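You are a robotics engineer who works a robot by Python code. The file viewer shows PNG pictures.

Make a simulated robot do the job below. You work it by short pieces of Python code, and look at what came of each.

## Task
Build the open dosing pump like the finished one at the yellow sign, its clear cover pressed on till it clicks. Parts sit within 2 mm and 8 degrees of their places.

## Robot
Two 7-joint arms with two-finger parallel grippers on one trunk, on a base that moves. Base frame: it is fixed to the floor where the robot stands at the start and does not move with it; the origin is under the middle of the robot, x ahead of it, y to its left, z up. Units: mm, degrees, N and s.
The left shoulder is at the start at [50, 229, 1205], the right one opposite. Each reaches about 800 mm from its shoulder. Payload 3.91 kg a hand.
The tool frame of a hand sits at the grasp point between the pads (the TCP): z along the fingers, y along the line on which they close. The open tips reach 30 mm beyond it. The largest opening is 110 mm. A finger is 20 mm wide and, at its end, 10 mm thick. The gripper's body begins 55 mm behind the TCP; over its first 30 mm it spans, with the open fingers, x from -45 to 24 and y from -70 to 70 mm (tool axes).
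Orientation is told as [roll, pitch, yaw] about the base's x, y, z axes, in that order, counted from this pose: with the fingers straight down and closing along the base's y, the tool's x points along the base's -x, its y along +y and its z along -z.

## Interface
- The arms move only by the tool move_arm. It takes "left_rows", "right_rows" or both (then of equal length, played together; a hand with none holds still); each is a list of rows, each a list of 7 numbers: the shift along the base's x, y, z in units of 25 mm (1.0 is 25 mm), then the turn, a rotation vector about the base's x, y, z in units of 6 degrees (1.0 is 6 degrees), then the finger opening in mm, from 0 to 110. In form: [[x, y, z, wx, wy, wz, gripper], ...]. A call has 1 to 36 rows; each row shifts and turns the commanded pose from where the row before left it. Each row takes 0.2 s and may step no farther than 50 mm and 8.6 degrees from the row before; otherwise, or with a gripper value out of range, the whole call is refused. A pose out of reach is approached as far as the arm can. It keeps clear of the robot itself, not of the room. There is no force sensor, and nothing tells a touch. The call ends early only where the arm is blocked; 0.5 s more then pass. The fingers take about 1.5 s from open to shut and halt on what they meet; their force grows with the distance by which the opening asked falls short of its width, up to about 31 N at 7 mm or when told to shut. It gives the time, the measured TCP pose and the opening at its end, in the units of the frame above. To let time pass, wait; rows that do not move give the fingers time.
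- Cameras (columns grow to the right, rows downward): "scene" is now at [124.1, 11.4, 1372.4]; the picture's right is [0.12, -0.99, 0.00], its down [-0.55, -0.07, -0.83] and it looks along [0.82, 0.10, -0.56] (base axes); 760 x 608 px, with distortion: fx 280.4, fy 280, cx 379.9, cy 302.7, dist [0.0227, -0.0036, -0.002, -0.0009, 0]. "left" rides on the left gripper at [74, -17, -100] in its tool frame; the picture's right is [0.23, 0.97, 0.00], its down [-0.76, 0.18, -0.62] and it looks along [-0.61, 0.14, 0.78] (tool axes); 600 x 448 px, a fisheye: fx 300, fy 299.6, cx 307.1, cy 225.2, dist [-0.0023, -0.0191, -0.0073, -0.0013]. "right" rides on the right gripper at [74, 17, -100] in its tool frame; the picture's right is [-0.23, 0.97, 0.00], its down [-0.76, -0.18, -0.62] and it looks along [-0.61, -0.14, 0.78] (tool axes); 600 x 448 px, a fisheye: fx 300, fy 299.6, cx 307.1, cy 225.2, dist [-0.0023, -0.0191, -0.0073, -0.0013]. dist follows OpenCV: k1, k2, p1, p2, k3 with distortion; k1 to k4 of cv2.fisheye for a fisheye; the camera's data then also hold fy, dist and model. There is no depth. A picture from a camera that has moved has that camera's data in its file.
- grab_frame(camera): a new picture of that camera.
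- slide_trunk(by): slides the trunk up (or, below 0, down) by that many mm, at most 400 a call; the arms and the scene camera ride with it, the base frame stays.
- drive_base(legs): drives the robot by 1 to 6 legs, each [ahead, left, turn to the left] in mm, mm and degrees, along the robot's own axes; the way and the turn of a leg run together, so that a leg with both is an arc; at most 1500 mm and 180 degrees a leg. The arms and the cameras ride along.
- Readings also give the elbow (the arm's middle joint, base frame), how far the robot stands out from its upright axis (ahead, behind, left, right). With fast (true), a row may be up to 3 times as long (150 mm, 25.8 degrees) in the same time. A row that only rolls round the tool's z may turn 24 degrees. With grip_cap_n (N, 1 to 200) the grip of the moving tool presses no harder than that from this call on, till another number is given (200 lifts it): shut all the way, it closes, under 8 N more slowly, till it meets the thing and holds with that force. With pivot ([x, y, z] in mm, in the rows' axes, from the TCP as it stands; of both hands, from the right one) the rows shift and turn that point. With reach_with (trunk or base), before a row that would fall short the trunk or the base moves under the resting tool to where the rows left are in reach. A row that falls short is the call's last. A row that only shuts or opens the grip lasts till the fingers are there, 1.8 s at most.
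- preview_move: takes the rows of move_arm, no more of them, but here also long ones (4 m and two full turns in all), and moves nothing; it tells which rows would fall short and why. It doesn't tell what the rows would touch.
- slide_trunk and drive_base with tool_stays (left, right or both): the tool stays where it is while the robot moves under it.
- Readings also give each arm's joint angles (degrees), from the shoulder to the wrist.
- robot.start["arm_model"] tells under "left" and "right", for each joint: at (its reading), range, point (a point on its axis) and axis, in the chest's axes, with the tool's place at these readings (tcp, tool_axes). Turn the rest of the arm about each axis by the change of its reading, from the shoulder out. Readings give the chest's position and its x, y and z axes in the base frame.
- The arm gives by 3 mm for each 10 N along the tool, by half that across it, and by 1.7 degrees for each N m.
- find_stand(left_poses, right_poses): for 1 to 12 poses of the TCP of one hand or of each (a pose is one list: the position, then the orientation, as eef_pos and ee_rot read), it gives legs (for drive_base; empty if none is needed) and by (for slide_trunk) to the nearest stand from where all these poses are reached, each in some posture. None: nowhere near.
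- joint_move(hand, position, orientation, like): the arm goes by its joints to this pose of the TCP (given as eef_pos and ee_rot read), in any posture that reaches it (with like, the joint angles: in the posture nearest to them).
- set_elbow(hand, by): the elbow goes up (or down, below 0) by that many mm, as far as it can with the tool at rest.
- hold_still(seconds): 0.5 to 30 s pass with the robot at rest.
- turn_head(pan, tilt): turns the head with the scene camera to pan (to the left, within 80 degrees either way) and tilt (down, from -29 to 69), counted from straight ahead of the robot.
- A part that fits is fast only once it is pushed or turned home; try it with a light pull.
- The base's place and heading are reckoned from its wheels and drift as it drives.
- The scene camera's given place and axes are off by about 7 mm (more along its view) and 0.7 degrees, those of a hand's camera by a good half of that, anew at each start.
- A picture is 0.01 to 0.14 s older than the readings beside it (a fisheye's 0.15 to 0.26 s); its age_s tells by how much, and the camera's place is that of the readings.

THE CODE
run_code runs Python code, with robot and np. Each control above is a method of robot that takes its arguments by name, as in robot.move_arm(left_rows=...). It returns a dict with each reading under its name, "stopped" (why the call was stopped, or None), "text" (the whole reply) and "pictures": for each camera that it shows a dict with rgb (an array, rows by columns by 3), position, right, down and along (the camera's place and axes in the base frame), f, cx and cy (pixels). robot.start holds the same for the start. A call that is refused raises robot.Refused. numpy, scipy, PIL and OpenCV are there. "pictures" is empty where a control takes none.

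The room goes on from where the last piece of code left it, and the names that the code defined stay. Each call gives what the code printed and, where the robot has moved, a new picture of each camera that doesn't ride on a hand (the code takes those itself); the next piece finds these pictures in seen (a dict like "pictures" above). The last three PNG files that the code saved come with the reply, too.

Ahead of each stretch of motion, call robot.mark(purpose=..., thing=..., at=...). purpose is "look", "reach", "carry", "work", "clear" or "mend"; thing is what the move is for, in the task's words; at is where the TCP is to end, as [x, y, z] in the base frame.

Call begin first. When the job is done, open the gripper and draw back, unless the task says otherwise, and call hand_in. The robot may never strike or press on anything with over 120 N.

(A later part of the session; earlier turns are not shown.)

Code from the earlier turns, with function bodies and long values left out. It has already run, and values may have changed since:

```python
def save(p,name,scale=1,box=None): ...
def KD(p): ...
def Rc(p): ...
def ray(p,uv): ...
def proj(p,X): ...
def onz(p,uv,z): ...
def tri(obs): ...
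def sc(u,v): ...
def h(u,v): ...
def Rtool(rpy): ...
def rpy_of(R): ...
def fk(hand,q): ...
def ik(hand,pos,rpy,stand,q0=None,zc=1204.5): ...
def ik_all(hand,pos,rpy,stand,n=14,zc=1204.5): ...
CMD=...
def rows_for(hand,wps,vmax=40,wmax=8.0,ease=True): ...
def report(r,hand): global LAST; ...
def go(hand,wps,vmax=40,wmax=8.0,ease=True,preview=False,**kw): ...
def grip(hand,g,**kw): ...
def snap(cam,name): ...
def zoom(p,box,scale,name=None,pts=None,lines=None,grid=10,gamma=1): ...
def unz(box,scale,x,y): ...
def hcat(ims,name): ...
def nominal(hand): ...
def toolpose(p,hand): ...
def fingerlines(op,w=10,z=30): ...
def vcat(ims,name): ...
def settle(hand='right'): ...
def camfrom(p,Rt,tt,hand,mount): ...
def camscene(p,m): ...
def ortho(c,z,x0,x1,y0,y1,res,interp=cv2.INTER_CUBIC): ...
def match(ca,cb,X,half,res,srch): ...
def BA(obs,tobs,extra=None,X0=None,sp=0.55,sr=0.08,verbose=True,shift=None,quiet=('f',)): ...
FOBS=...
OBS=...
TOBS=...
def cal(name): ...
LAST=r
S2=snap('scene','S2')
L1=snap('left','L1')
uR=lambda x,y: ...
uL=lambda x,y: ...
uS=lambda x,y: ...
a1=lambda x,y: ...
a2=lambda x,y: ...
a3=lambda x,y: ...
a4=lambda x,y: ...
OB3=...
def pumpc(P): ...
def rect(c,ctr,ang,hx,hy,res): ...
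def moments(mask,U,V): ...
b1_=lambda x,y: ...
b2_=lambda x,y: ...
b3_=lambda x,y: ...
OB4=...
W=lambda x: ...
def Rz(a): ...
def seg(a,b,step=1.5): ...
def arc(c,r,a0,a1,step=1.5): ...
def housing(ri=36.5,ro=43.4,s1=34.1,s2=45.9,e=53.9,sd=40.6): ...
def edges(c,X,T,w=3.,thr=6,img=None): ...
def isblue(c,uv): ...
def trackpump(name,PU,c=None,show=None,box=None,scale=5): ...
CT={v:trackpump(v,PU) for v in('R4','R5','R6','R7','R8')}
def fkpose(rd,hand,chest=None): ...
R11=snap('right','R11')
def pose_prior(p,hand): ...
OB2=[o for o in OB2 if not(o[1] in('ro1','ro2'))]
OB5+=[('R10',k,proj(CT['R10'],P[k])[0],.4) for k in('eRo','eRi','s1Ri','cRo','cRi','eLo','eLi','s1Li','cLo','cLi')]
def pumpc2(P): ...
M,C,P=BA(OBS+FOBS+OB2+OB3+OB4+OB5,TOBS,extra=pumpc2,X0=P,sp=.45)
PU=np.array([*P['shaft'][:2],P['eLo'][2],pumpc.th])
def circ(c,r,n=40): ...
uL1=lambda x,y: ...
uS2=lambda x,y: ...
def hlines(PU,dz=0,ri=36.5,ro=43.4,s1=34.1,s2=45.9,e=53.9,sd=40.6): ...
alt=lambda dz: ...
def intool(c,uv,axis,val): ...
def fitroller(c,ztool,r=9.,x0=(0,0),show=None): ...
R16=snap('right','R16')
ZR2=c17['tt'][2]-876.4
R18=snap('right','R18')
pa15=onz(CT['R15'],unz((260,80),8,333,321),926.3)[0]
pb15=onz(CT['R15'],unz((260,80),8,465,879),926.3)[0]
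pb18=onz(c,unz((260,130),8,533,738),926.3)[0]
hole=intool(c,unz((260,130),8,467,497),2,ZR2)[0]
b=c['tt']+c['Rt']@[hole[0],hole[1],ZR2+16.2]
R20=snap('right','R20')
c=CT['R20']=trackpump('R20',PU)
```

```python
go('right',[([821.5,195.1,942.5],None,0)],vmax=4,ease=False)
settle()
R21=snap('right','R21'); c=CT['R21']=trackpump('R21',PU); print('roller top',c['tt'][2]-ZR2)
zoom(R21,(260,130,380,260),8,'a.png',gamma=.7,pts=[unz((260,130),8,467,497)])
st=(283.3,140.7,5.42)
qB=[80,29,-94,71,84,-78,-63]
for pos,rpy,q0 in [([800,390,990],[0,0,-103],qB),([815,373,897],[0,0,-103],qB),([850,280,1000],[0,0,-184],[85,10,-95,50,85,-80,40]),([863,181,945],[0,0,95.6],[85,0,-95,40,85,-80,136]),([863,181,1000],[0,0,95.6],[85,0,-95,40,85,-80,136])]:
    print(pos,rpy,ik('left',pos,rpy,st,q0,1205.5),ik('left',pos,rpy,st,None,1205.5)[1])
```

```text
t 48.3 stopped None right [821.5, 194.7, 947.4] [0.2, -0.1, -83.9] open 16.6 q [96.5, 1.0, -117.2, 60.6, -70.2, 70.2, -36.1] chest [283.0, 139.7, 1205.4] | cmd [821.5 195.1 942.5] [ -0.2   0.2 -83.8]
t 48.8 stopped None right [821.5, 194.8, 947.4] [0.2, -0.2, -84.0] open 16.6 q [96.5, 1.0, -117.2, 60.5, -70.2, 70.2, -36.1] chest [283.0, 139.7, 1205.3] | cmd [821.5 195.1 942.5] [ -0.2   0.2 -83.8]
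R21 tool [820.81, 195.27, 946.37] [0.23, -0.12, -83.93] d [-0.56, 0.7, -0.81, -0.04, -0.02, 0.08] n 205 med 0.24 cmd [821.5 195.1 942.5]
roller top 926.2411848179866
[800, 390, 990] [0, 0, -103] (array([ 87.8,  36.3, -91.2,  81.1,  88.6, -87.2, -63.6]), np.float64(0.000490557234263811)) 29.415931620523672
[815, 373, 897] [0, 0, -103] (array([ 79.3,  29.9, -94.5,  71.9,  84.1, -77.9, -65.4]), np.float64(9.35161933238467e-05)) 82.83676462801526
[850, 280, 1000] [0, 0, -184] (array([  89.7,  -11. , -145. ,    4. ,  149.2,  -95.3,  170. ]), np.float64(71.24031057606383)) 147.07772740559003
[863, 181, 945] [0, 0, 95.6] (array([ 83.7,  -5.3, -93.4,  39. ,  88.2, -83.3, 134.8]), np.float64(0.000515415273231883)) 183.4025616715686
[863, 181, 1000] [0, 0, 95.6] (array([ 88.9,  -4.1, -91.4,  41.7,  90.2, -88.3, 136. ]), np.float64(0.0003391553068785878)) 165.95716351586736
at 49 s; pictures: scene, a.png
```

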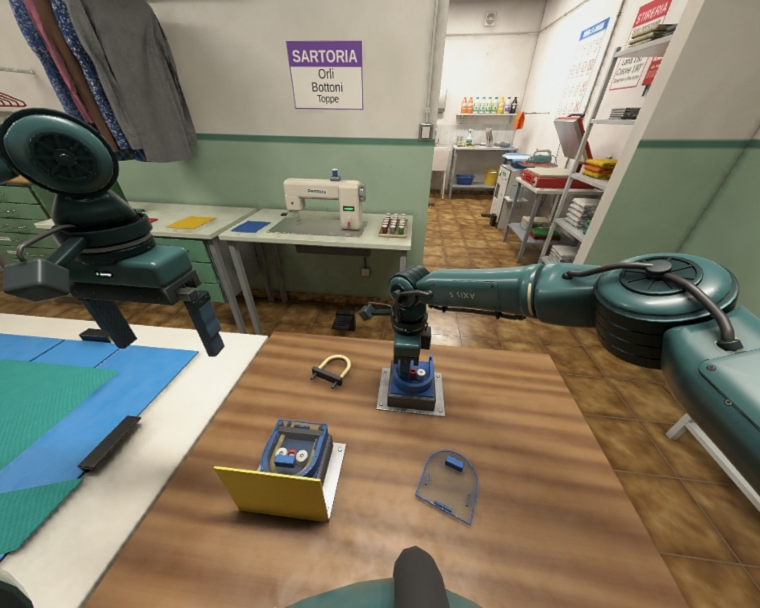

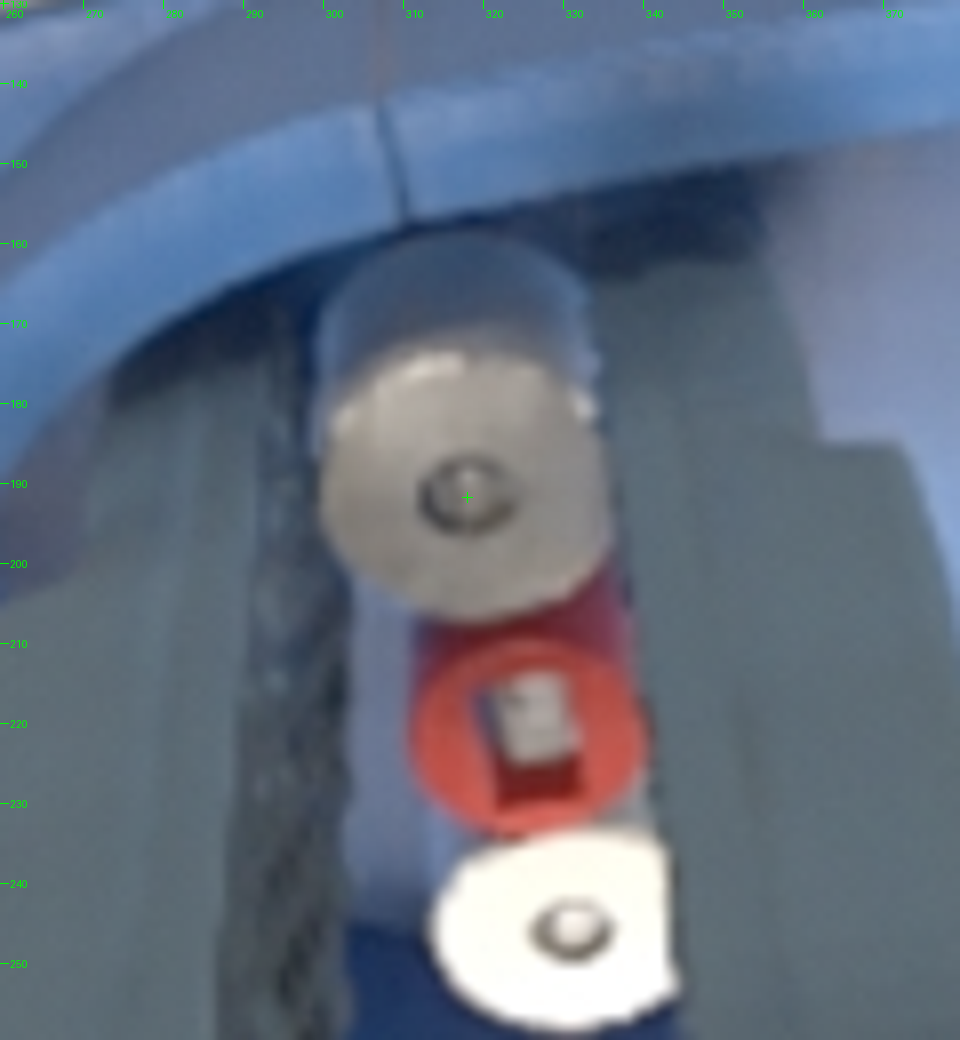

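```python
cR4=C['R4']; ucv=lambda x,y:unz((185,82),9,x,y)
print('knob',onz(cR4,[ucv(700,540)],877),'corners',onz(cR4,[ucv(104,112),ucv(139,782),ucv(938,470)],866))
robot.mark(purpose='clear',thing='roller',at=[821,195,975])
go('right',[([821.5,195.1,946],None,0)])
grip('right',21.5)
go('right',[([821.5,195.1,972],None,21.5),([808,178,995],None,26)],vmax=25)
settle()
R22=snap('right','R22'); CT['R22']=trackpump('R22',PU)
robot.mark(purpose='reach',thing='clear cover',at=[682,85,950])
go('right',[([720,105,990],[-0.2,0.15,-100],30),([678,80,955],[-0.2,0.15,-106],32)],vmax=40)
settle()
R23=snap('right','R23'); S5=snap('scene','S5')
zoom(R22,(240,40,440,220),6,'a.png',grid=20); save(R23,'b.png',2)
```

```text
knob [[673.8  83.1 877. ]] corners [[615.3 143.8 866. ]
 [594.   59.8 866. ]
 [700.   83.1 866. ]]
t 49.3 stopped None right [820.8, 195.1, 946.6] [0.1, -0.1, -83.9] open 16.6 q [96.7, 1.3, -117.1, 60.9, -70.2, 70.2, -36.1] chest [283.7, 140.8, 1204.3] | cmd [821.5 195.1 946. ] [ -0.2   0.2 -83.8]
t 49.9 stopped None right [820.6, 194.9, 946.5] [0.1, -0.1, -83.9] open 21.7 q [96.6, 1.3, -117.2, 60.9, -70.2, 70.2, -36.1] chest [283.5, 140.6, 1204.5] | cmd [821.5 195.1 946. ] [ -0.2   0.2 -83.8]
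t 51.7 stopped None right [806.9, 177.2, 995.7] [-0.3, -0.1, -83.9] open 25.7 q [103.7, 6.2, -116.4, 70.1, -67.6, 72.3, -33.5] chest [283.6, 140.6, 1204.3] | cmd [808. 178. 995.] [ -0.2   0.2 -83.8]
t 52.2 stopped None right [807.1, 177.1, 995.9] [-0.2, -0.1, -84.0] open 25.7 q [103.7, 6.3, -116.4, 70.2, -67.6, 72.3, -33.5] chest [283.5, 140.7, 1204.3] | cmd [808. 178. 995.] [ -0.2   0.2 -83.8]
R22 tool [806.96, 177.26, 994.81] [-0.16, -0.03, -83.97] d [-0.26, 0.23, -0.84, 0.0, 0.01, 0.02] n 282 med 0.14 cmd [808. 178. 995.]
t 53.9 stopped None right [675.8, 80.2, 955.5] [0.0, 0.2, -106.1] open 31.5 q [113.1, 24.8, -127.9, 114.5, -80.1, 56.8, 11.2] chest [284.1, 140.9, 1202.5] | cmd [678.  80. 955.] [  -0.2    0.2 -106. ]
t 54.4 stopped None right [675.9, 80.0, 955.8] [0.0, 0.2, -106.1] open 31.5 q [113.2, 24.8, -127.9, 114.5, -80.1, 56.9, 11.1] chest [284.1, 140.9, 1202.5] | cmd [678.  80. 955.] [  -0.2    0.2 -106. ]
at 54 s; pictures: scene, a.png, b.png
```

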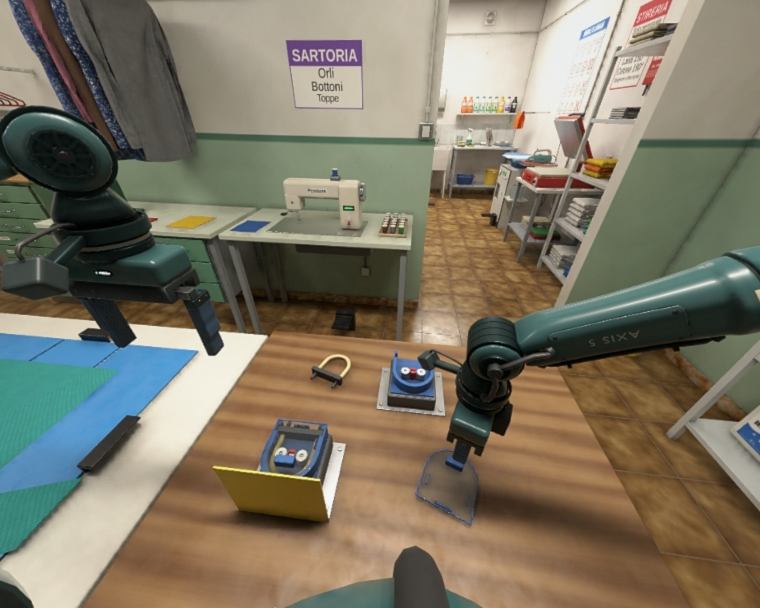

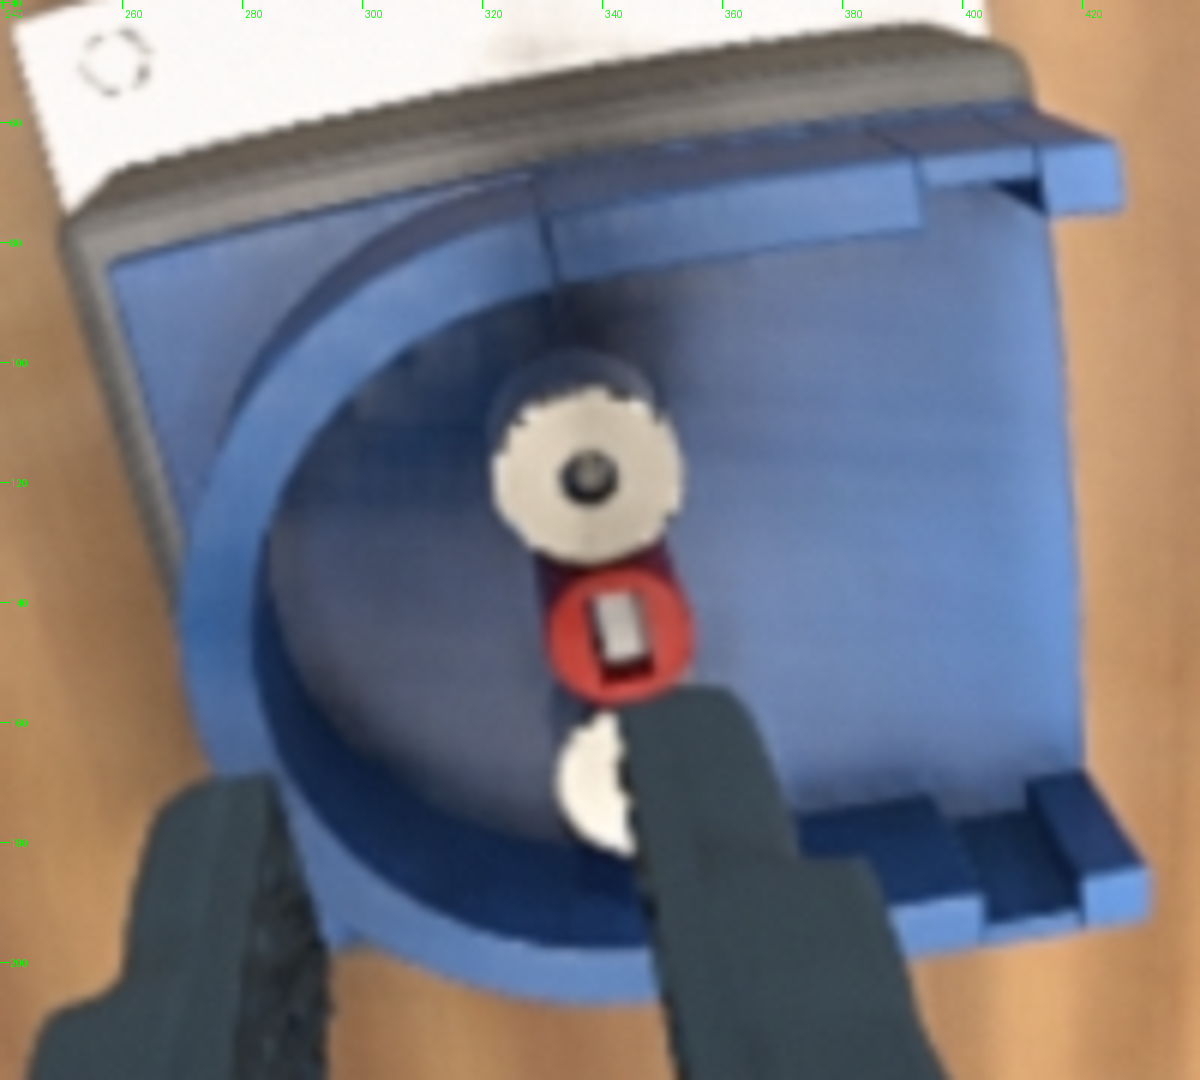

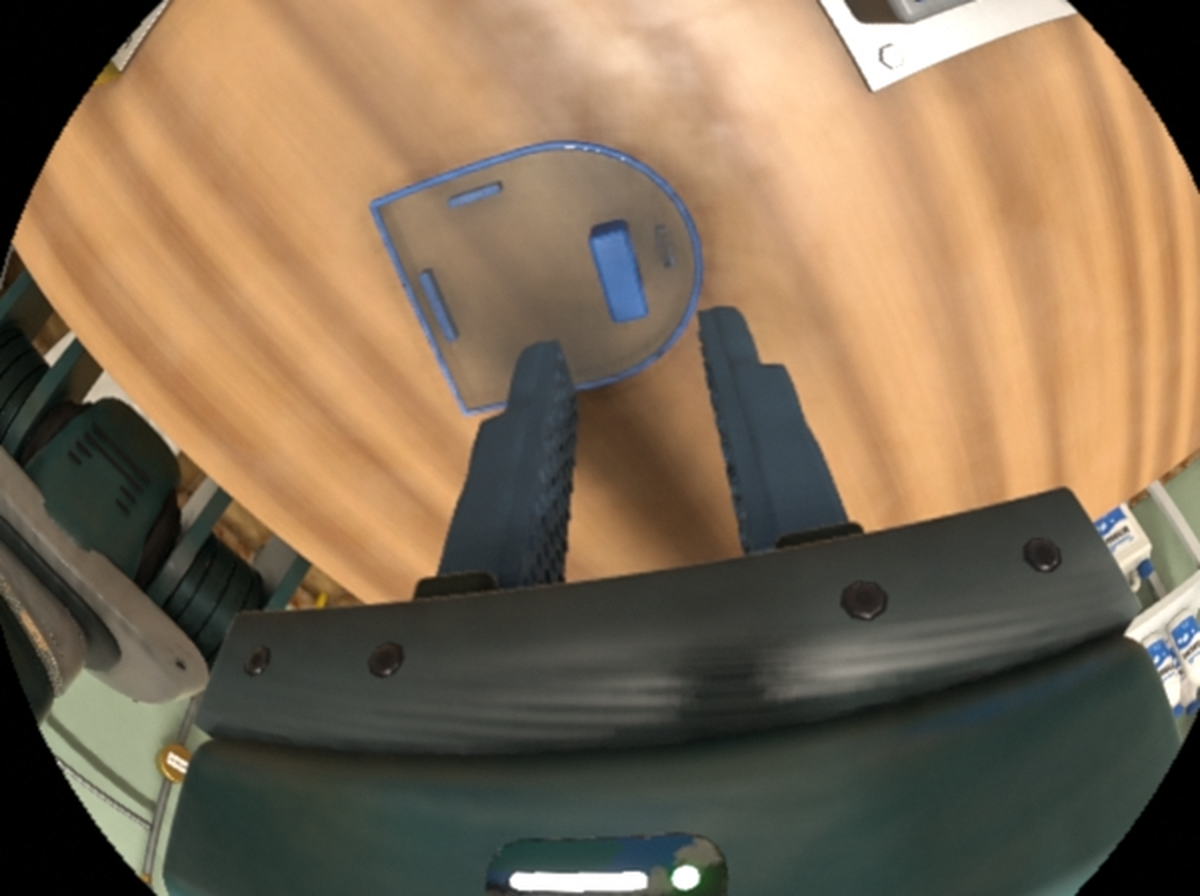

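```python
q0=np.array(LAST['left_joint angles']); tgt=[790,385,1060]
q1,e=ik('left',tgt,[0,0,77],st,[88,36,-91,81,88,-87,116],1204); print(q1,e)
Rb=Rz(st[2]); ch=np.array([st[0],st[1],1204])
for a in np.linspace(0,1,11):
    Pq,Rq,pts=fk('left',q0+a*(q1-q0)); print(round(a,1),ch+Rb@Pq,rpy_of(Rb@Rq),'elbow',ch+Rb@pts[3])
for pos,rpy,qq in [([815,373,897],[0,0,77],q1),([850,280,1000],[0,0,-4],[85,10,-95,50,85,-80,40]),([863,181,1000],[0,0,-84.4],[85,0,-95,40,85,-80,-44]),([863,181,940],[0,0,-84.4],[85,0,-95,40,85,-80,-44])]:
    print(pos,ik('left',pos,rpy,st,qq,1204))
```

```text
[ 94.3  37.1 -88.2  83.7  92.9 -94.7 118.5] 0.00027296558484530094
0.0 [ 608.9  478.4 1158.4] [ 0.1 -0.   5.5] elbow [ 353.6  636.3 1364.2]
0.1 [ 608.   531.5 1157.1] [-5.6 -1.6 23.4] elbow [ 316.6  657.  1330.7]
0.2 [ 606.5  568.9 1140.5] [-11.8   1.   38.4] elbow [ 295.3  672.1 1287.9]
0.3 [ 611.6  586.8 1112.9] [-16.3   6.9  49.8] elbow [ 292.   681.2 1241.6]
0.4 [ 626.9  584.2 1081.5] [-18.2  13.9  57.7] elbow [ 306.7  684.  1198.1]
0.5 [ 651.5  563.  1053.7] [-17.2  20.2  63. ] elbow [ 337.5  680.3 1163.5]
0.6 [ 681.6  527.8 1034.4] [-13.9  24.1  66.7] elbow [ 380.   670.1 1142.6]
0.7 [ 712.3  485.3 1025.9] [-9.1 24.4 69.6] elbow [ 428.7  653.5 1138.3]
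0.8 [ 740.7  443.  1027.5] [-4.2 20.3 71.9] elbow [ 477.6  630.6 1151.6]
0.9 [ 766.1  407.8 1038.6] [-0.8 12.  74.1] elbow [ 520.7  601.9 1181.3]
1.0 [ 790.  385. 1060.] [-0.  0. 77.] elbow [ 552.8  568.  1224.2]
[815, 373, 897] (array([ 79.4,  30. , -94.3,  72. ,  84.1, -78.1, 114.6]), np.float64(0.0007315659893901062))
[850, 280, 1000] (array([ 89.5,  14.5, -92. ,  60.6,  90.6, -87.9,  36.7]), np.float64(0.0005389787844950881))
[863, 181, 1000] (array([ 89. ,  -4.1, -91.3,  41.8,  90.3, -88.4, -43.9]), np.float64(0.0003364981533625173))
[863, 181, 940] (array([ 83.3,  -5.4, -93.5,  38.8,  88. , -83. , -45.3]), np.float64(0.0005419657880486818))
at 54 s; pictures: none, as the robot has not moved
```

```python
robot.mark(purpose='reach',thing='tube',at=[814,373,897])
r=robot.joint_move(hand='left',position=[790,385,1060],orientation=[0,0,77],like=[float(v) for v in q1])
CMD['left']=[np.array([790,385,1060.]),Rtool([0,0,77]),110]; report(r,'left')
settle('left')
L5=snap('left','L5'); save(L5,'a.png',2)
```

```text
t 58.6 stopped None left [791.0, 384.9, 1059.4] [0.1, 0.1, 76.9] open 109.9 q [91.4, 36.9, -84.0, 83.5, 90.6, -97.0, 118.2] chest [282.9, 140.0, 1205.8] | cmd [ 790.  385. 1060.] [ 0.  0. 77.]
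t 59.1 stopped None left [791.0, 384.7, 1059.4] [0.1, 0.2, 76.9] open 109.9 q [91.4, 36.9, -84.0, 83.6, 90.6, -97.0, 118.2] chest [282.9, 140.0, 1205.8] | cmd [ 790.  385. 1060.] [ 0.  0. 77.]
at 59 s; pictures: scene, a.png
```

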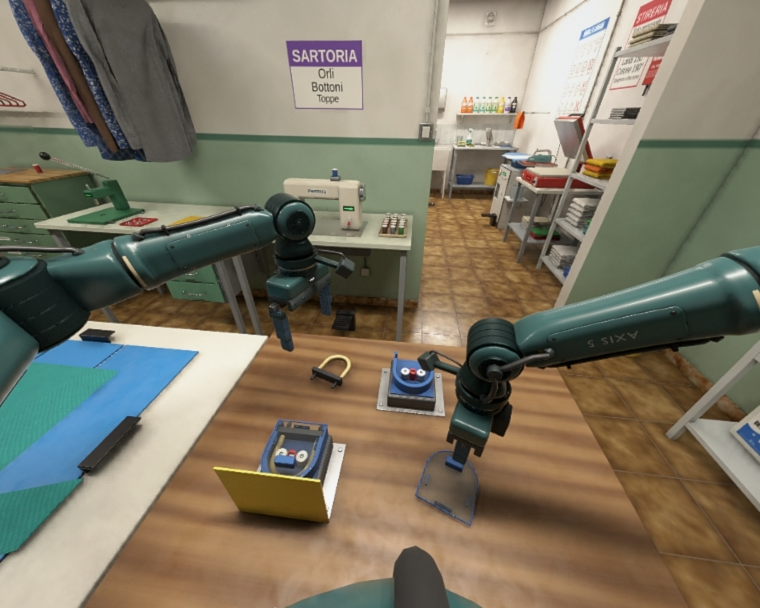

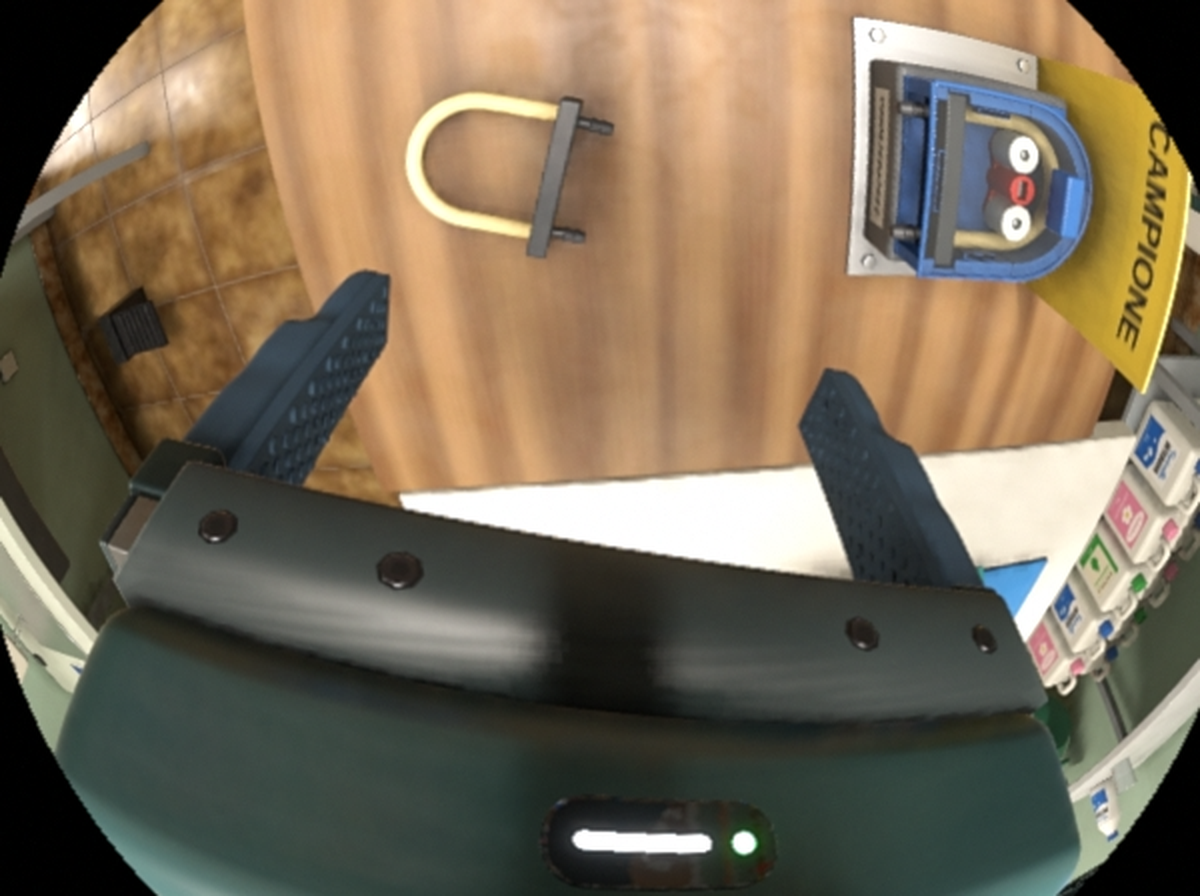

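```python
zoom(L5,(195,35,320,140),9,'a.png'); zoom(L5,(425,25,560,150),8,'b.png',gamma=.8)
hcat([zoom(L1,(170,168,235,230),10,gamma=.7),zoom(S5,(305,348,355,395),12,gamma=.7)],'c.png')
cL5=cal('L5'); print(onz(cL5,[h(571,101),h(536,253),h(414,160)],878))
```

```text
[[807.6 336.1 878. ]
 [826.3 411.7 878. ]
 [883.2 359.9 878. ]]
at 59 s; pictures: a.png, b.png, c.png
```

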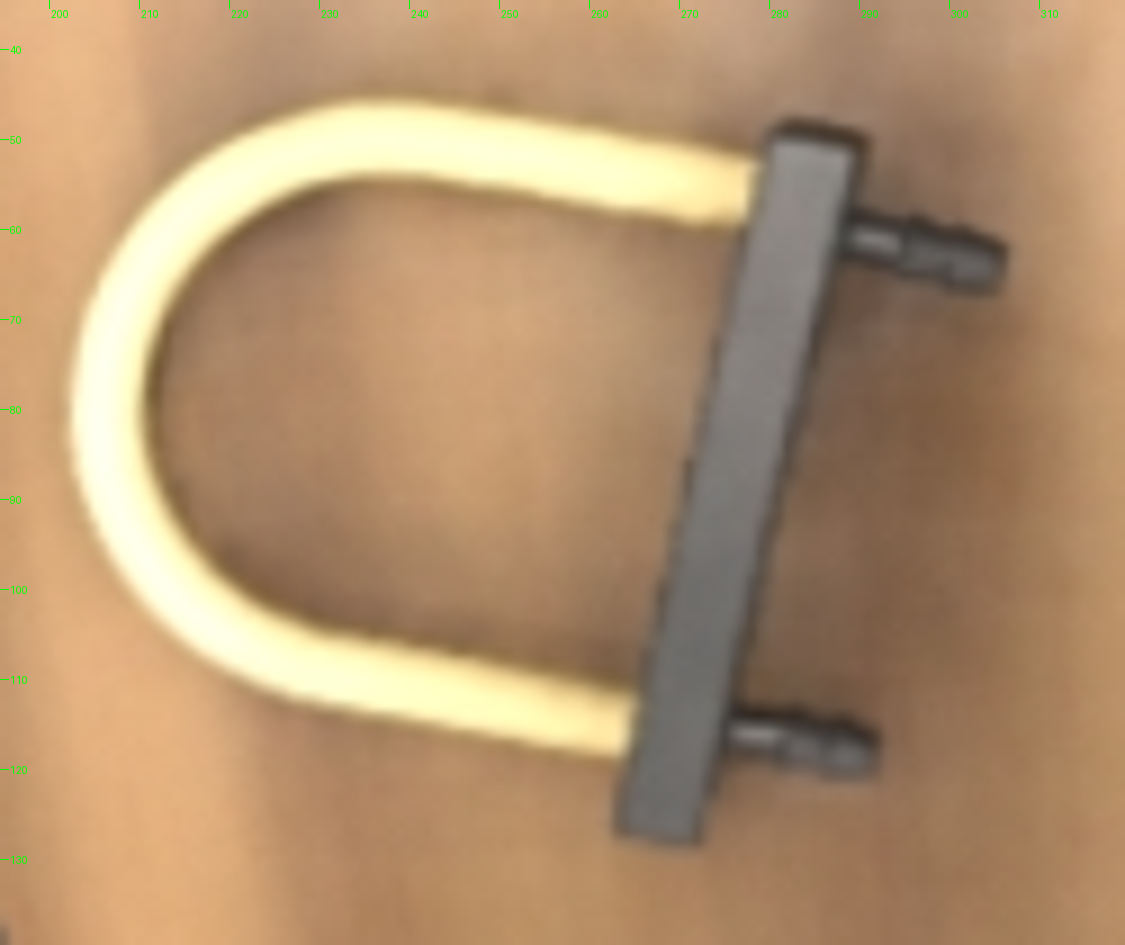

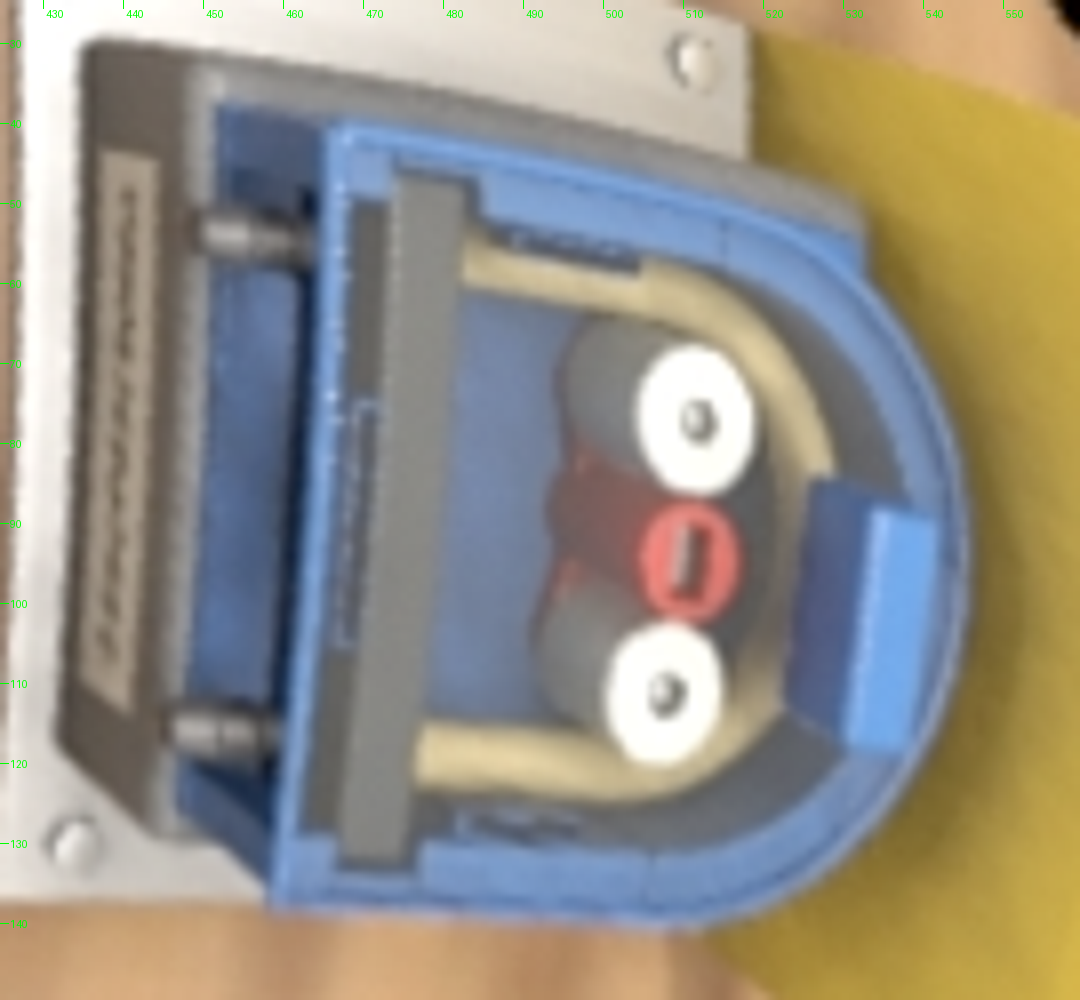

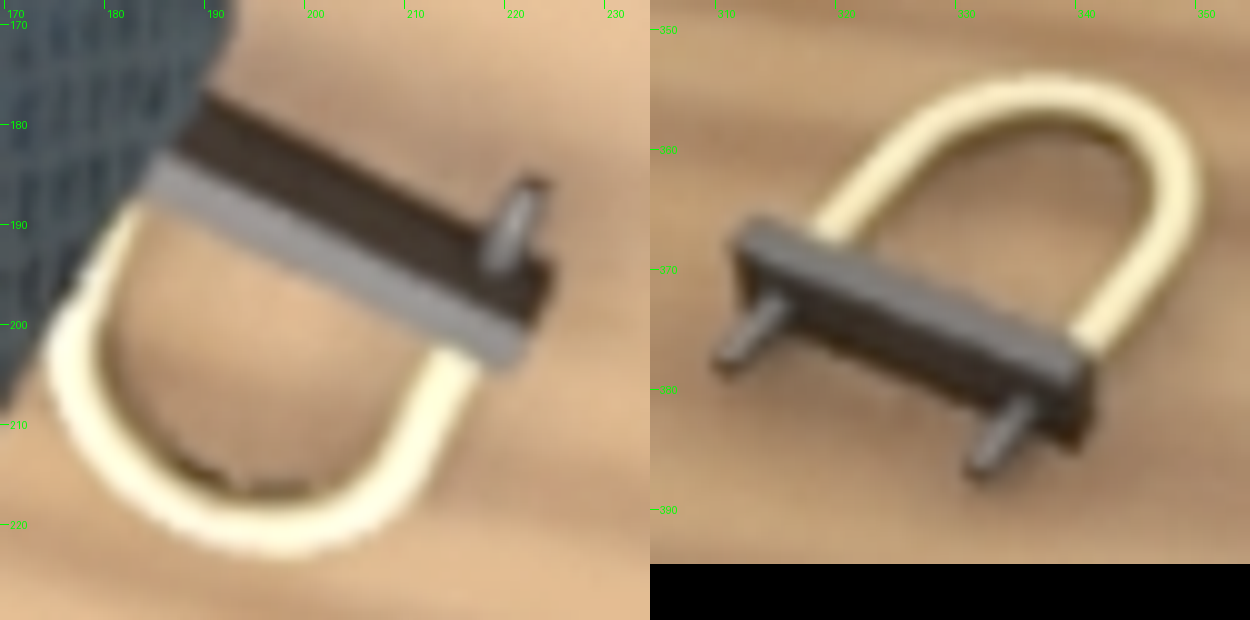

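```python
go('left',[([817,374,945],[0,0,76.2],34)],vmax=25)
settle('left')
L6=snap('left','L6'); S6=snap('scene','S6'); save(L6,'a.png',2); zoom(L6,(160,60,360,240),6,'b.png',gamma=.8)
```

```text
t 60.8 stopped None left [818.8, 374.8, 944.7] [-0.1, -0.1, 76.1] open 34.1 q [81.3, 31.2, -88.6, 74.1, 83.6, -84.9, 113.7] chest [282.9, 139.9, 1205.7] | cmd [817. 374. 945.] [ 0.   0.  76.2]
t 61.3 stopped None left [818.6, 374.8, 944.6] [-0.1, -0.1, 76.1] open 34.1 q [81.3, 31.2, -88.6, 74.1, 83.6, -84.8, 113.7] chest [282.9, 140.0, 1205.7] | cmd [817. 374. 945.] [ 0.   0.  76.2]
at 61 s; pictures: scene, a.png, b.png
```

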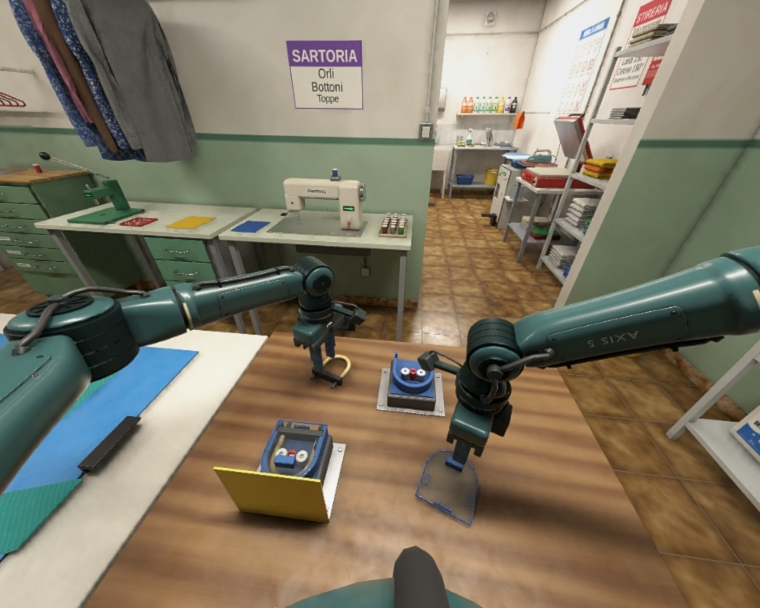

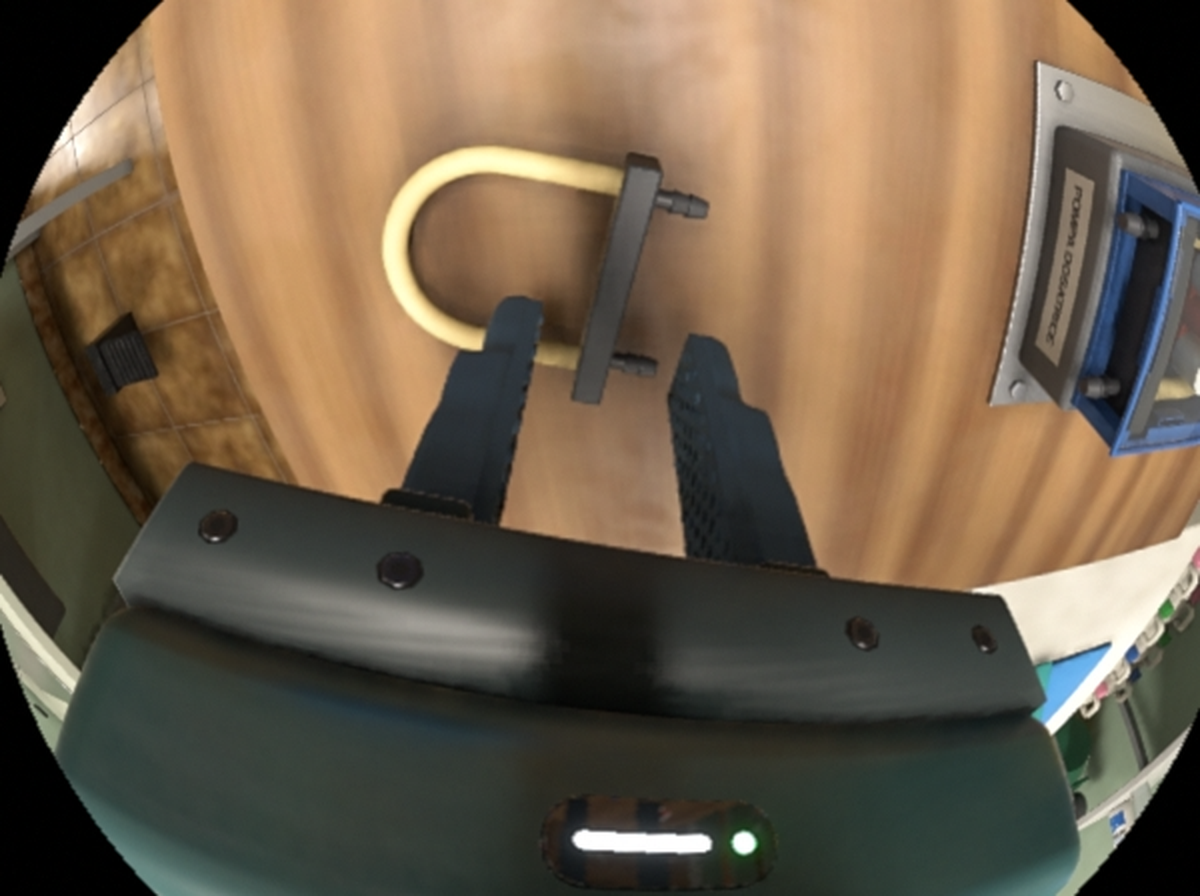

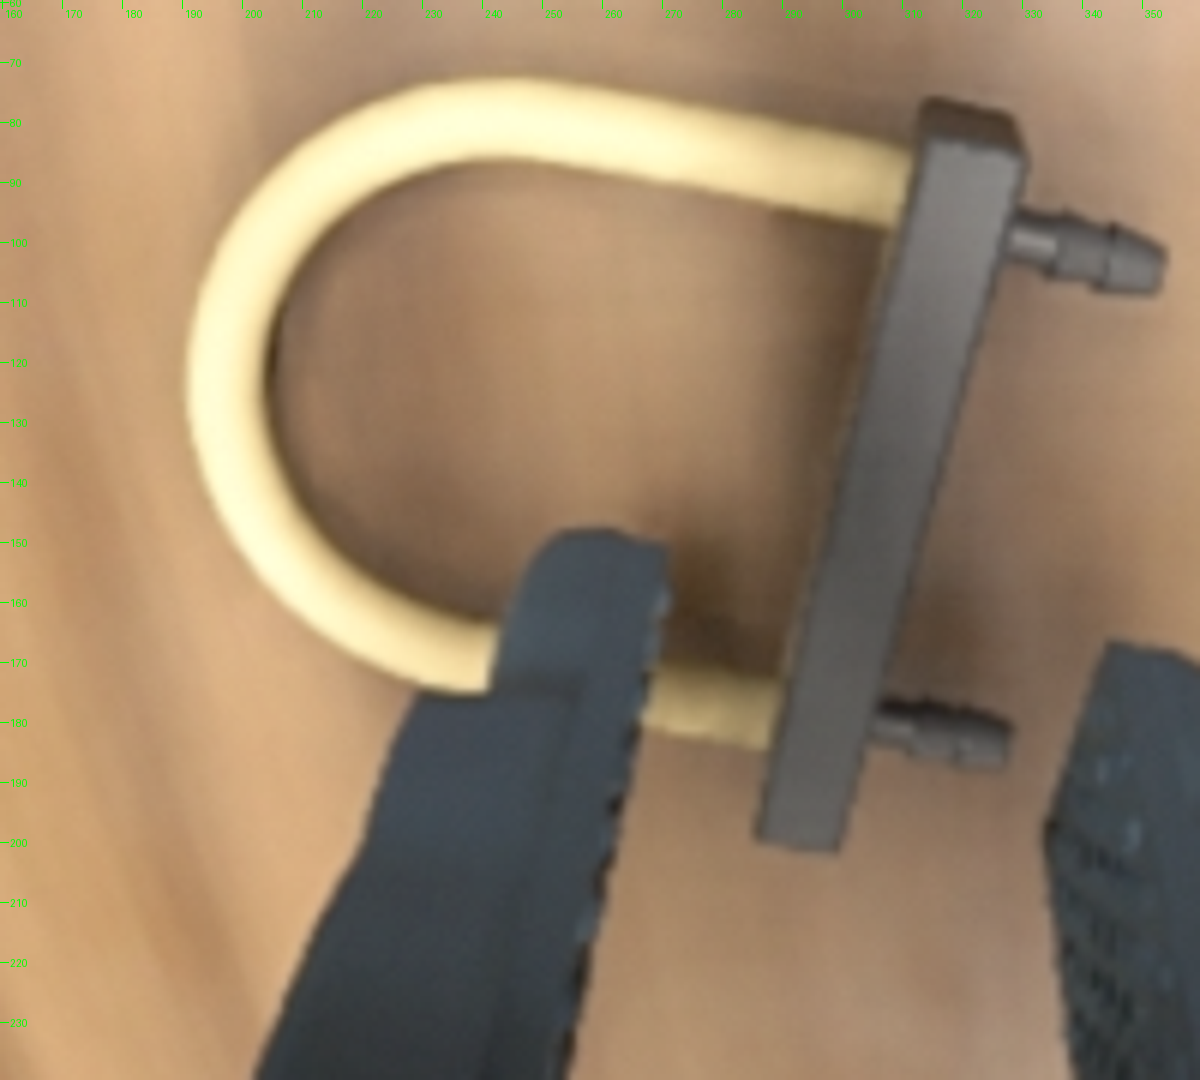

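```python
def around(p,uv,r=12,s=12,g=1):
    b=(int(uv[0])-r,int(uv[1])-r,int(uv[0])+r,int(uv[1])+r); print(b[:2],end=' '); return zoom(p,b,s,gamma=g,grid=5)
hcat([around(L5,h(854,17),12,10),around(L6,h(1036,60),12,10),around(R11,h(721,61),12,10),around(R16,h(889,50),12,10),around(S2,(345.6,443.6),12,10)],'a.png'); print()
hcat([around(L5,h(848,274),12,10),around(L6,h(990,404),12,10),around(L6,(270,151),12,10,.6),around(L6,(344,167),12,10,.6),around(L6,(334,197),12,10,.6)],'b.png')
```

```text
(414, -4) (505, 17) (348, 18) (432, 12) (333, 431) 
(411, 124) (482, 189) (258, 139) (332, 155) (322, 185)
at 61 s; pictures: a.png, b.png
```

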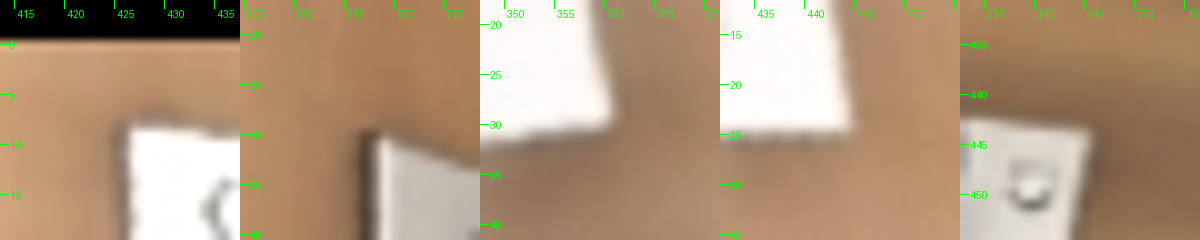

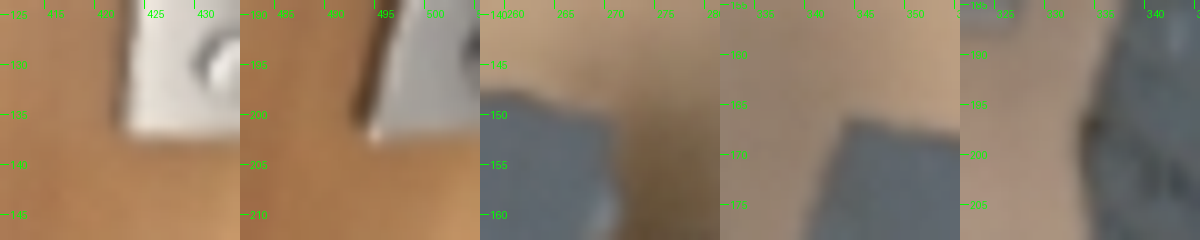

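```python
u6=lambda x,y:unz((160,60),6,x,y); u5=lambda x,y:unz((195,35),9,x,y); u1=lambda x,y:unz((170,168),10,x,y); us=lambda x,y:unz((305,348),12,x-650,y); u5s=lambda x,y:unz((425,25),8,x,y)
OB6=[('L6','b_nl',u6(921,138),.5),('L6','b_nn',u6(1031,156),.5),('L6','b_fl',u6(755,840),.4),('L6','b_fn',u6(840,853),.4),
('L5','b_nl',u5(768,138),.5),('L5','b_nn',u5(866,150),.5),('L5','b_fl',u5(614,835),.4),('L5','b_fn',u5(700,845),.4),
('L1','b_fn',u1(530,335),.6),('L1','b_fl',u1(505,377),.6),('S2','b_fn',us(727,244),.6),('S2','b_fl',us(757,212),.6),('S2','b_nn',us(1070,388),.6),('S2','b_nl',us(1095,353),.6),
('L5','sR',u5s(699,421),.3),('L5','sL',u5s(666,694),.3),('L5','sH',u5s(690,562),.3),('L1','sR',uL1(288,406),.3),('L1','sL',uL1(510,427),.3),('L1','sH',uL1(395,418),.4),('S2','sR',uS2(568,511),.3),('S2','sL',uS2(363,487),.5),
('L5','smR',u5s(724,242),.5),('L1','smR',uL1(135,404),.6),('S2','smR',uS2(703,515),.6),('L5','smL',u5s(648,876),.5),('L1','smL',uL1(658,446),.6),('S2','smL',uS2(208,465),.6),
('L5','sK',u5s(893,635),.5),('L1','sK',uL1(366,310),.5),('S2','sK',uS2(402,545),.5),
('L5','sBR',unz((414,-4),10,128,124),.4),('L6','sBR',unz((505,17),10,378-240,133),.4),('R11','sBR',unz((348,18),10,614-480,126),.4),('R16','sBR',unz((432,12),10,853-720,131),.4),('S2','sBR',unz((333,431),10,1092-960,130),.4),
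('L5','sBL',unz((411,124),10,126,136),.4),('L6','sBL',unz((482,189),10,368-240,143),.5),('L1','sBL',uL1(893,775),.4),('R16','ro1',unz((285,115),12,370,425),.3)]
TOBS2=TOBS+[('L6',(10,-17,30),unz((258,139),10,617-480,118),.8),('L6',(10,17,30),unz((332,155),10,846-720,116),.7),('L6',(-10,17,30),unz((322,185),10,1080-960,125),1.)]
def pumpc3(P): return pumpc2(P)+[(P['sBR'][2]-P['plFL'][2])/.2,(P['sBL'][2]-P['plFL'][2])/.2,(P['b_nl'][2]-P['b_fl'][2])/.1,(P['b_nn'][2]-P['b_fn'][2])/.1]
M,C,P=BA(OBS+FOBS+OB2+OB3+OB4+OB5+OB6,TOBS2,extra=pumpc3,X0=P,sp=.45,verbose=True,quiet=('f','e','c','p','A','B','H','w')); MOUNT=M
pumpc(P); print(P['shaft'],P['eLo'],pumpc.th,P['pA'],P['pH'],PU)
```

```text
L0 T:0.3,-0.2 (10, -55, 30):0.2,-0.0 (-10, -55, 30):-0.0,-0.0 (10, 55, 30):0.1,-0.2 (-10, 55, 30):-0.0,-0.5
L1 shaft:0.4,0.1 blFR:0.0,-0.3 blFL:-0.6,0.3 ro1:-0.3,-0.1 ro2:-0.0,-0.0 b_fn:0.0,0.2 b_fl:0.6,0.3 sR:-0.0,0.0 sL:-0.0,-0.0 sH:-0.1,-0.1 smR:0.3,0.0 smL:0.4,-0.1 sK:-0.3,-0.1 sBL:-0.1,0.1
L5 b_nl:-0.4,-0.1 b_nn:-0.2,-0.0 b_fl:0.1,-0.2 b_fn:0.0,0.1 sR:-0.0,-0.0 sL:-0.0,-0.0 sH:-0.0,0.0 smR:0.1,-0.1 smL:0.1,0.2 sK:-0.2,-0.1 sBR:0.0,-0.0 sBL:0.2,0.3
L6 b_nl:0.3,0.0 b_nn:0.1,-0.0 b_fl:-0.1,0.0 b_fn:-0.0,-0.1 sBR:-0.1,0.3 sBL:-0.2,-0.3 (10, -17, 30):-0.0,0.1 (10, 17, 30):-0.1,-0.1 (-10, 17, 30):-0.3,0.6
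R0 T:0.0,-0.0 (10, -55, 30):-0.8,-0.4 (-10, -55, 30):-0.1,0.1 (10, 55, 30):-0.1,0.0 (-10, 55, 30):-0.2,-0.3
R1 T:0.4,0.2
R10 s1Ri:-0.0,0.0 s1Li:0.0,-0.0
R11 ro1:0.0,0.0 ro2:-0.1,0.0 blFL:0.4,0.1 s1Ri:-0.2,0.0 sBR:0.2,-0.2
R16 sBR:-0.1,0.4 ro1:0.0,-0.1
R2b T:-0.1,0.2 (10, -22, 30):0.2,0.2 (-10, -22, 30):0.6,0.7 (10, 22, 30):-0.2,0.3
R3 
R4 shaft:-0.0,-0.1 blFR:-0.0,0.2 s2Ri:-0.4,-0.1 s1Ri:-0.5,-0.3 ro1:-0.0,-0.1 ro2:0.2,-0.0
R5 shaft:0.0,0.1 blFL:0.1,-0.3 s2Ri:0.1,-0.0 s1Ri:-0.0,0.2 s2Li:-0.0,-0.3 s1Li:0.3,0.3
R6 s1Li:0.1,0.0 s2Li:-0.2,0.1 s2Ri:0.4,0.1 s1Ri:-0.1,0.3 blFL:-0.3,0.4
S0 T:-0.1,0.1
S2 shaft:0.0,-0.1 blFR:0.4,-0.0 blFL:-0.1,-0.4 ro1:0.1,0.1 ro2:0.1,-0.2 b_fn:0.2,0.3 b_fl:-0.0,0.3 b_nn:-0.2,-0.2 b_nl:-0.2,-0.4 sR:-0.1,0.0 sL:-0.2,-0.1 smR:0.1,-0.1 smL:1.3,-0.1 sK:-0.7,-0.1 sBR:-0.0,0.1
cost 96.9 n 360
right [-2.33, -5.06, 3.83, 0.25, 0.08, -0.03] [0.31, 0.23, 0.67, 0.06, 0.06, 0.08]
left [-3.43, 2.46, 0.32, 0.13, -0.01, -0.29] [0.39, 0.29, 0.67, 0.07, 0.09, 0.08]
scene [1.11, -0.91, -8.39, 0.18, 0.42, -0.29] [1.1, 1.17, 1.22, 0.1, 0.11, 0.09]
fing [-0.49, 0.94, -0.03] [0.13, 0.17, 0.49]
L0 [0.05, 0.07, 0.19, 0.04, 0.03, -0.03]
L1 [0.17, -0.09, 0.22, -0.02, -0.03, 0.07]
L5 [0.23, -0.11, 0.07, 0.0, -0.01, 0.02]
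L6 [-0.38, 0.24, -0.28, 0.0, -0.01, -0.05]
R0 [-0.23, 0.29, -0.14, -0.0, 0.02, 0.01]
R1 [0.06, 0.02, 0.08, -0.0, -0.03, 0.02]
R10 [-0.15, 0.06, 0.12, 0.0, 0.0, -0.0]
R11 [0.26, 0.31, 0.24, 0.02, 0.0, 0.02]
R16 [0.01, -0.34, -0.25, -0.02, 0.01, -0.02]
R2b [0.13, -0.27, -0.07, -0.02, 0.0, 0.01]
R3 [-0.0, -0.0, 0.02, 0.0, 0.0, -0.0]
R4 [-0.02, -0.39, -0.13, -0.03, -0.01, -0.04]
R5 [-0.04, -0.2, 0.03, 0.0, 0.0, -0.01]
R6 [-0.07, 0.45, -0.15, 0.03, 0.03, 0.02]
S0 [0.11, 0.1, 0.03, -0.01, 0.02, -0.03]
S2 [-0.1, -0.11, -0.06, 0.01, -0.01, 0.02]
T [ 467.8 -216.   856.8] [0.6 0.8 1.3]
b_fl [831.  411.3 881.7] [0.5 0.6 1.2]
b_fn [821.8 413.  881.7] [0.4 0.6 1.2]
b_nl [812.8 335.4 881.7] [0.4 0.4 1.2]
b_nn [803.  337.  881.7] [0.4 0.4 1.2]
blFL [775.4 216.6 905.1] [0.3 0.4 0.8]
blFR [783.9 129.3 905.1] [0.3 0.5 0.8]
ro1 [593.1 212.3 876.4] [0.3 0.4 0.9]
ro2 [639.2 219.6 876.4] [0.3 0.4 0.9]
s1Li [853.6 216.8 929.1] [0.3 0.4 0.8]
s1Ri [860.7 144.2 929.1] [0.3 0.4 0.8]
s2Li [865.3 217.9 929.1] [0.4 0.4 0.8]
s2Ri [872.3 145.3 929.1] [0.4 0.4 0.8]
sBL [660.4 424.2 863.1] [0.5 0.5 0.8]
sBR [674.5 281.5 863.1] [0.3 0.3 0.8]
sH [606.  346.6 927.6] [0.5 0.4 0.9]
sK [588.2 345.1 946.5] [0.5 0.5 1. ]
sL [604.4 363.4 926.3] [0.4 0.4 0.9]
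sR [607.4 329.6 926.3] [0.4 0.4 0.8]
shaft [823.2 177.2 924.1] [0.3 0.3 0.9]
smL [601.9 385.9 928.7] [0.6 0.5 1. ]
smR [610.  307.2 929.6] [0.5 0.5 1. ]
[823.2 177.2 924.1] [872.6 225.6 929.1] 5.5477690171257334 [821.  194.7 926.6] [822.8 177.8 928.2] [823.2 177.3 929.    5.6]
at 61 s; pictures: none, as the robot has not moved
```

```python
PU=np.array([*P['shaft'][:2],P['eLo'][2],pumpc.th])
off=C['L6']['tt']-CMD['left'][0]; print(C['L6']['tt'],off,rpy_of(C['L6']['Rt']))
t=np.array([816.3,374.4,894.5])-off
robot.mark(purpose='reach',thing='tube',at=[816.3,374.4,894.5])
go('left',[([t[0],t[1],915],[0,0,76.4],28),(t,None,26)],vmax=18)
grip('left',0)
settle('left')
L7=snap('left','L7'); c=cal('L7'); print(c['tt'],rpy_of(c['Rt'])); zoom(L7,(130,70,370,290),5,'b.png',gamma=.8,grid=20)
```

```text
[817.9 374.7 944.7] [ 0.9  0.7 -0.3] [-0.2 -0.  76. ]
t 62.8 stopped None left [816.4, 374.5, 895.7] [0.0, 0.0, 76.5] open 25.5 q [77.4, 30.1, -91.3, 72.0, 81.9, -79.4, 113.8] chest [282.4, 140.5, 1203.2] | cmd [815.4 373.7 894.8] [ 0.   0.  76.4]
t 63.6 stopped None left [816.4, 374.5, 895.9] [-0.1, 0.1, 76.5] open 8.8 q [77.5, 30.1, -91.3, 72.0, 81.9, -79.4, 113.8] chest [282.3, 140.5, 1203.2] | cmd [815.4 373.7 894.8] [ 0.   0.  76.4]
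t 64.1 stopped None left [816.4, 374.5, 895.9] [-0.1, 0.1, 76.5] open 8.8 q [77.5, 30.1, -91.3, 72.0, 81.9, -79.4, 113.8] chest [282.3, 140.5, 1203.2] | cmd [815.4 373.7 894.8] [ 0.   0.  76.4]
[814.8 373.8 895.2] [-0.1  0.  76.5]
at 64 s; pictures: scene, b.png
```

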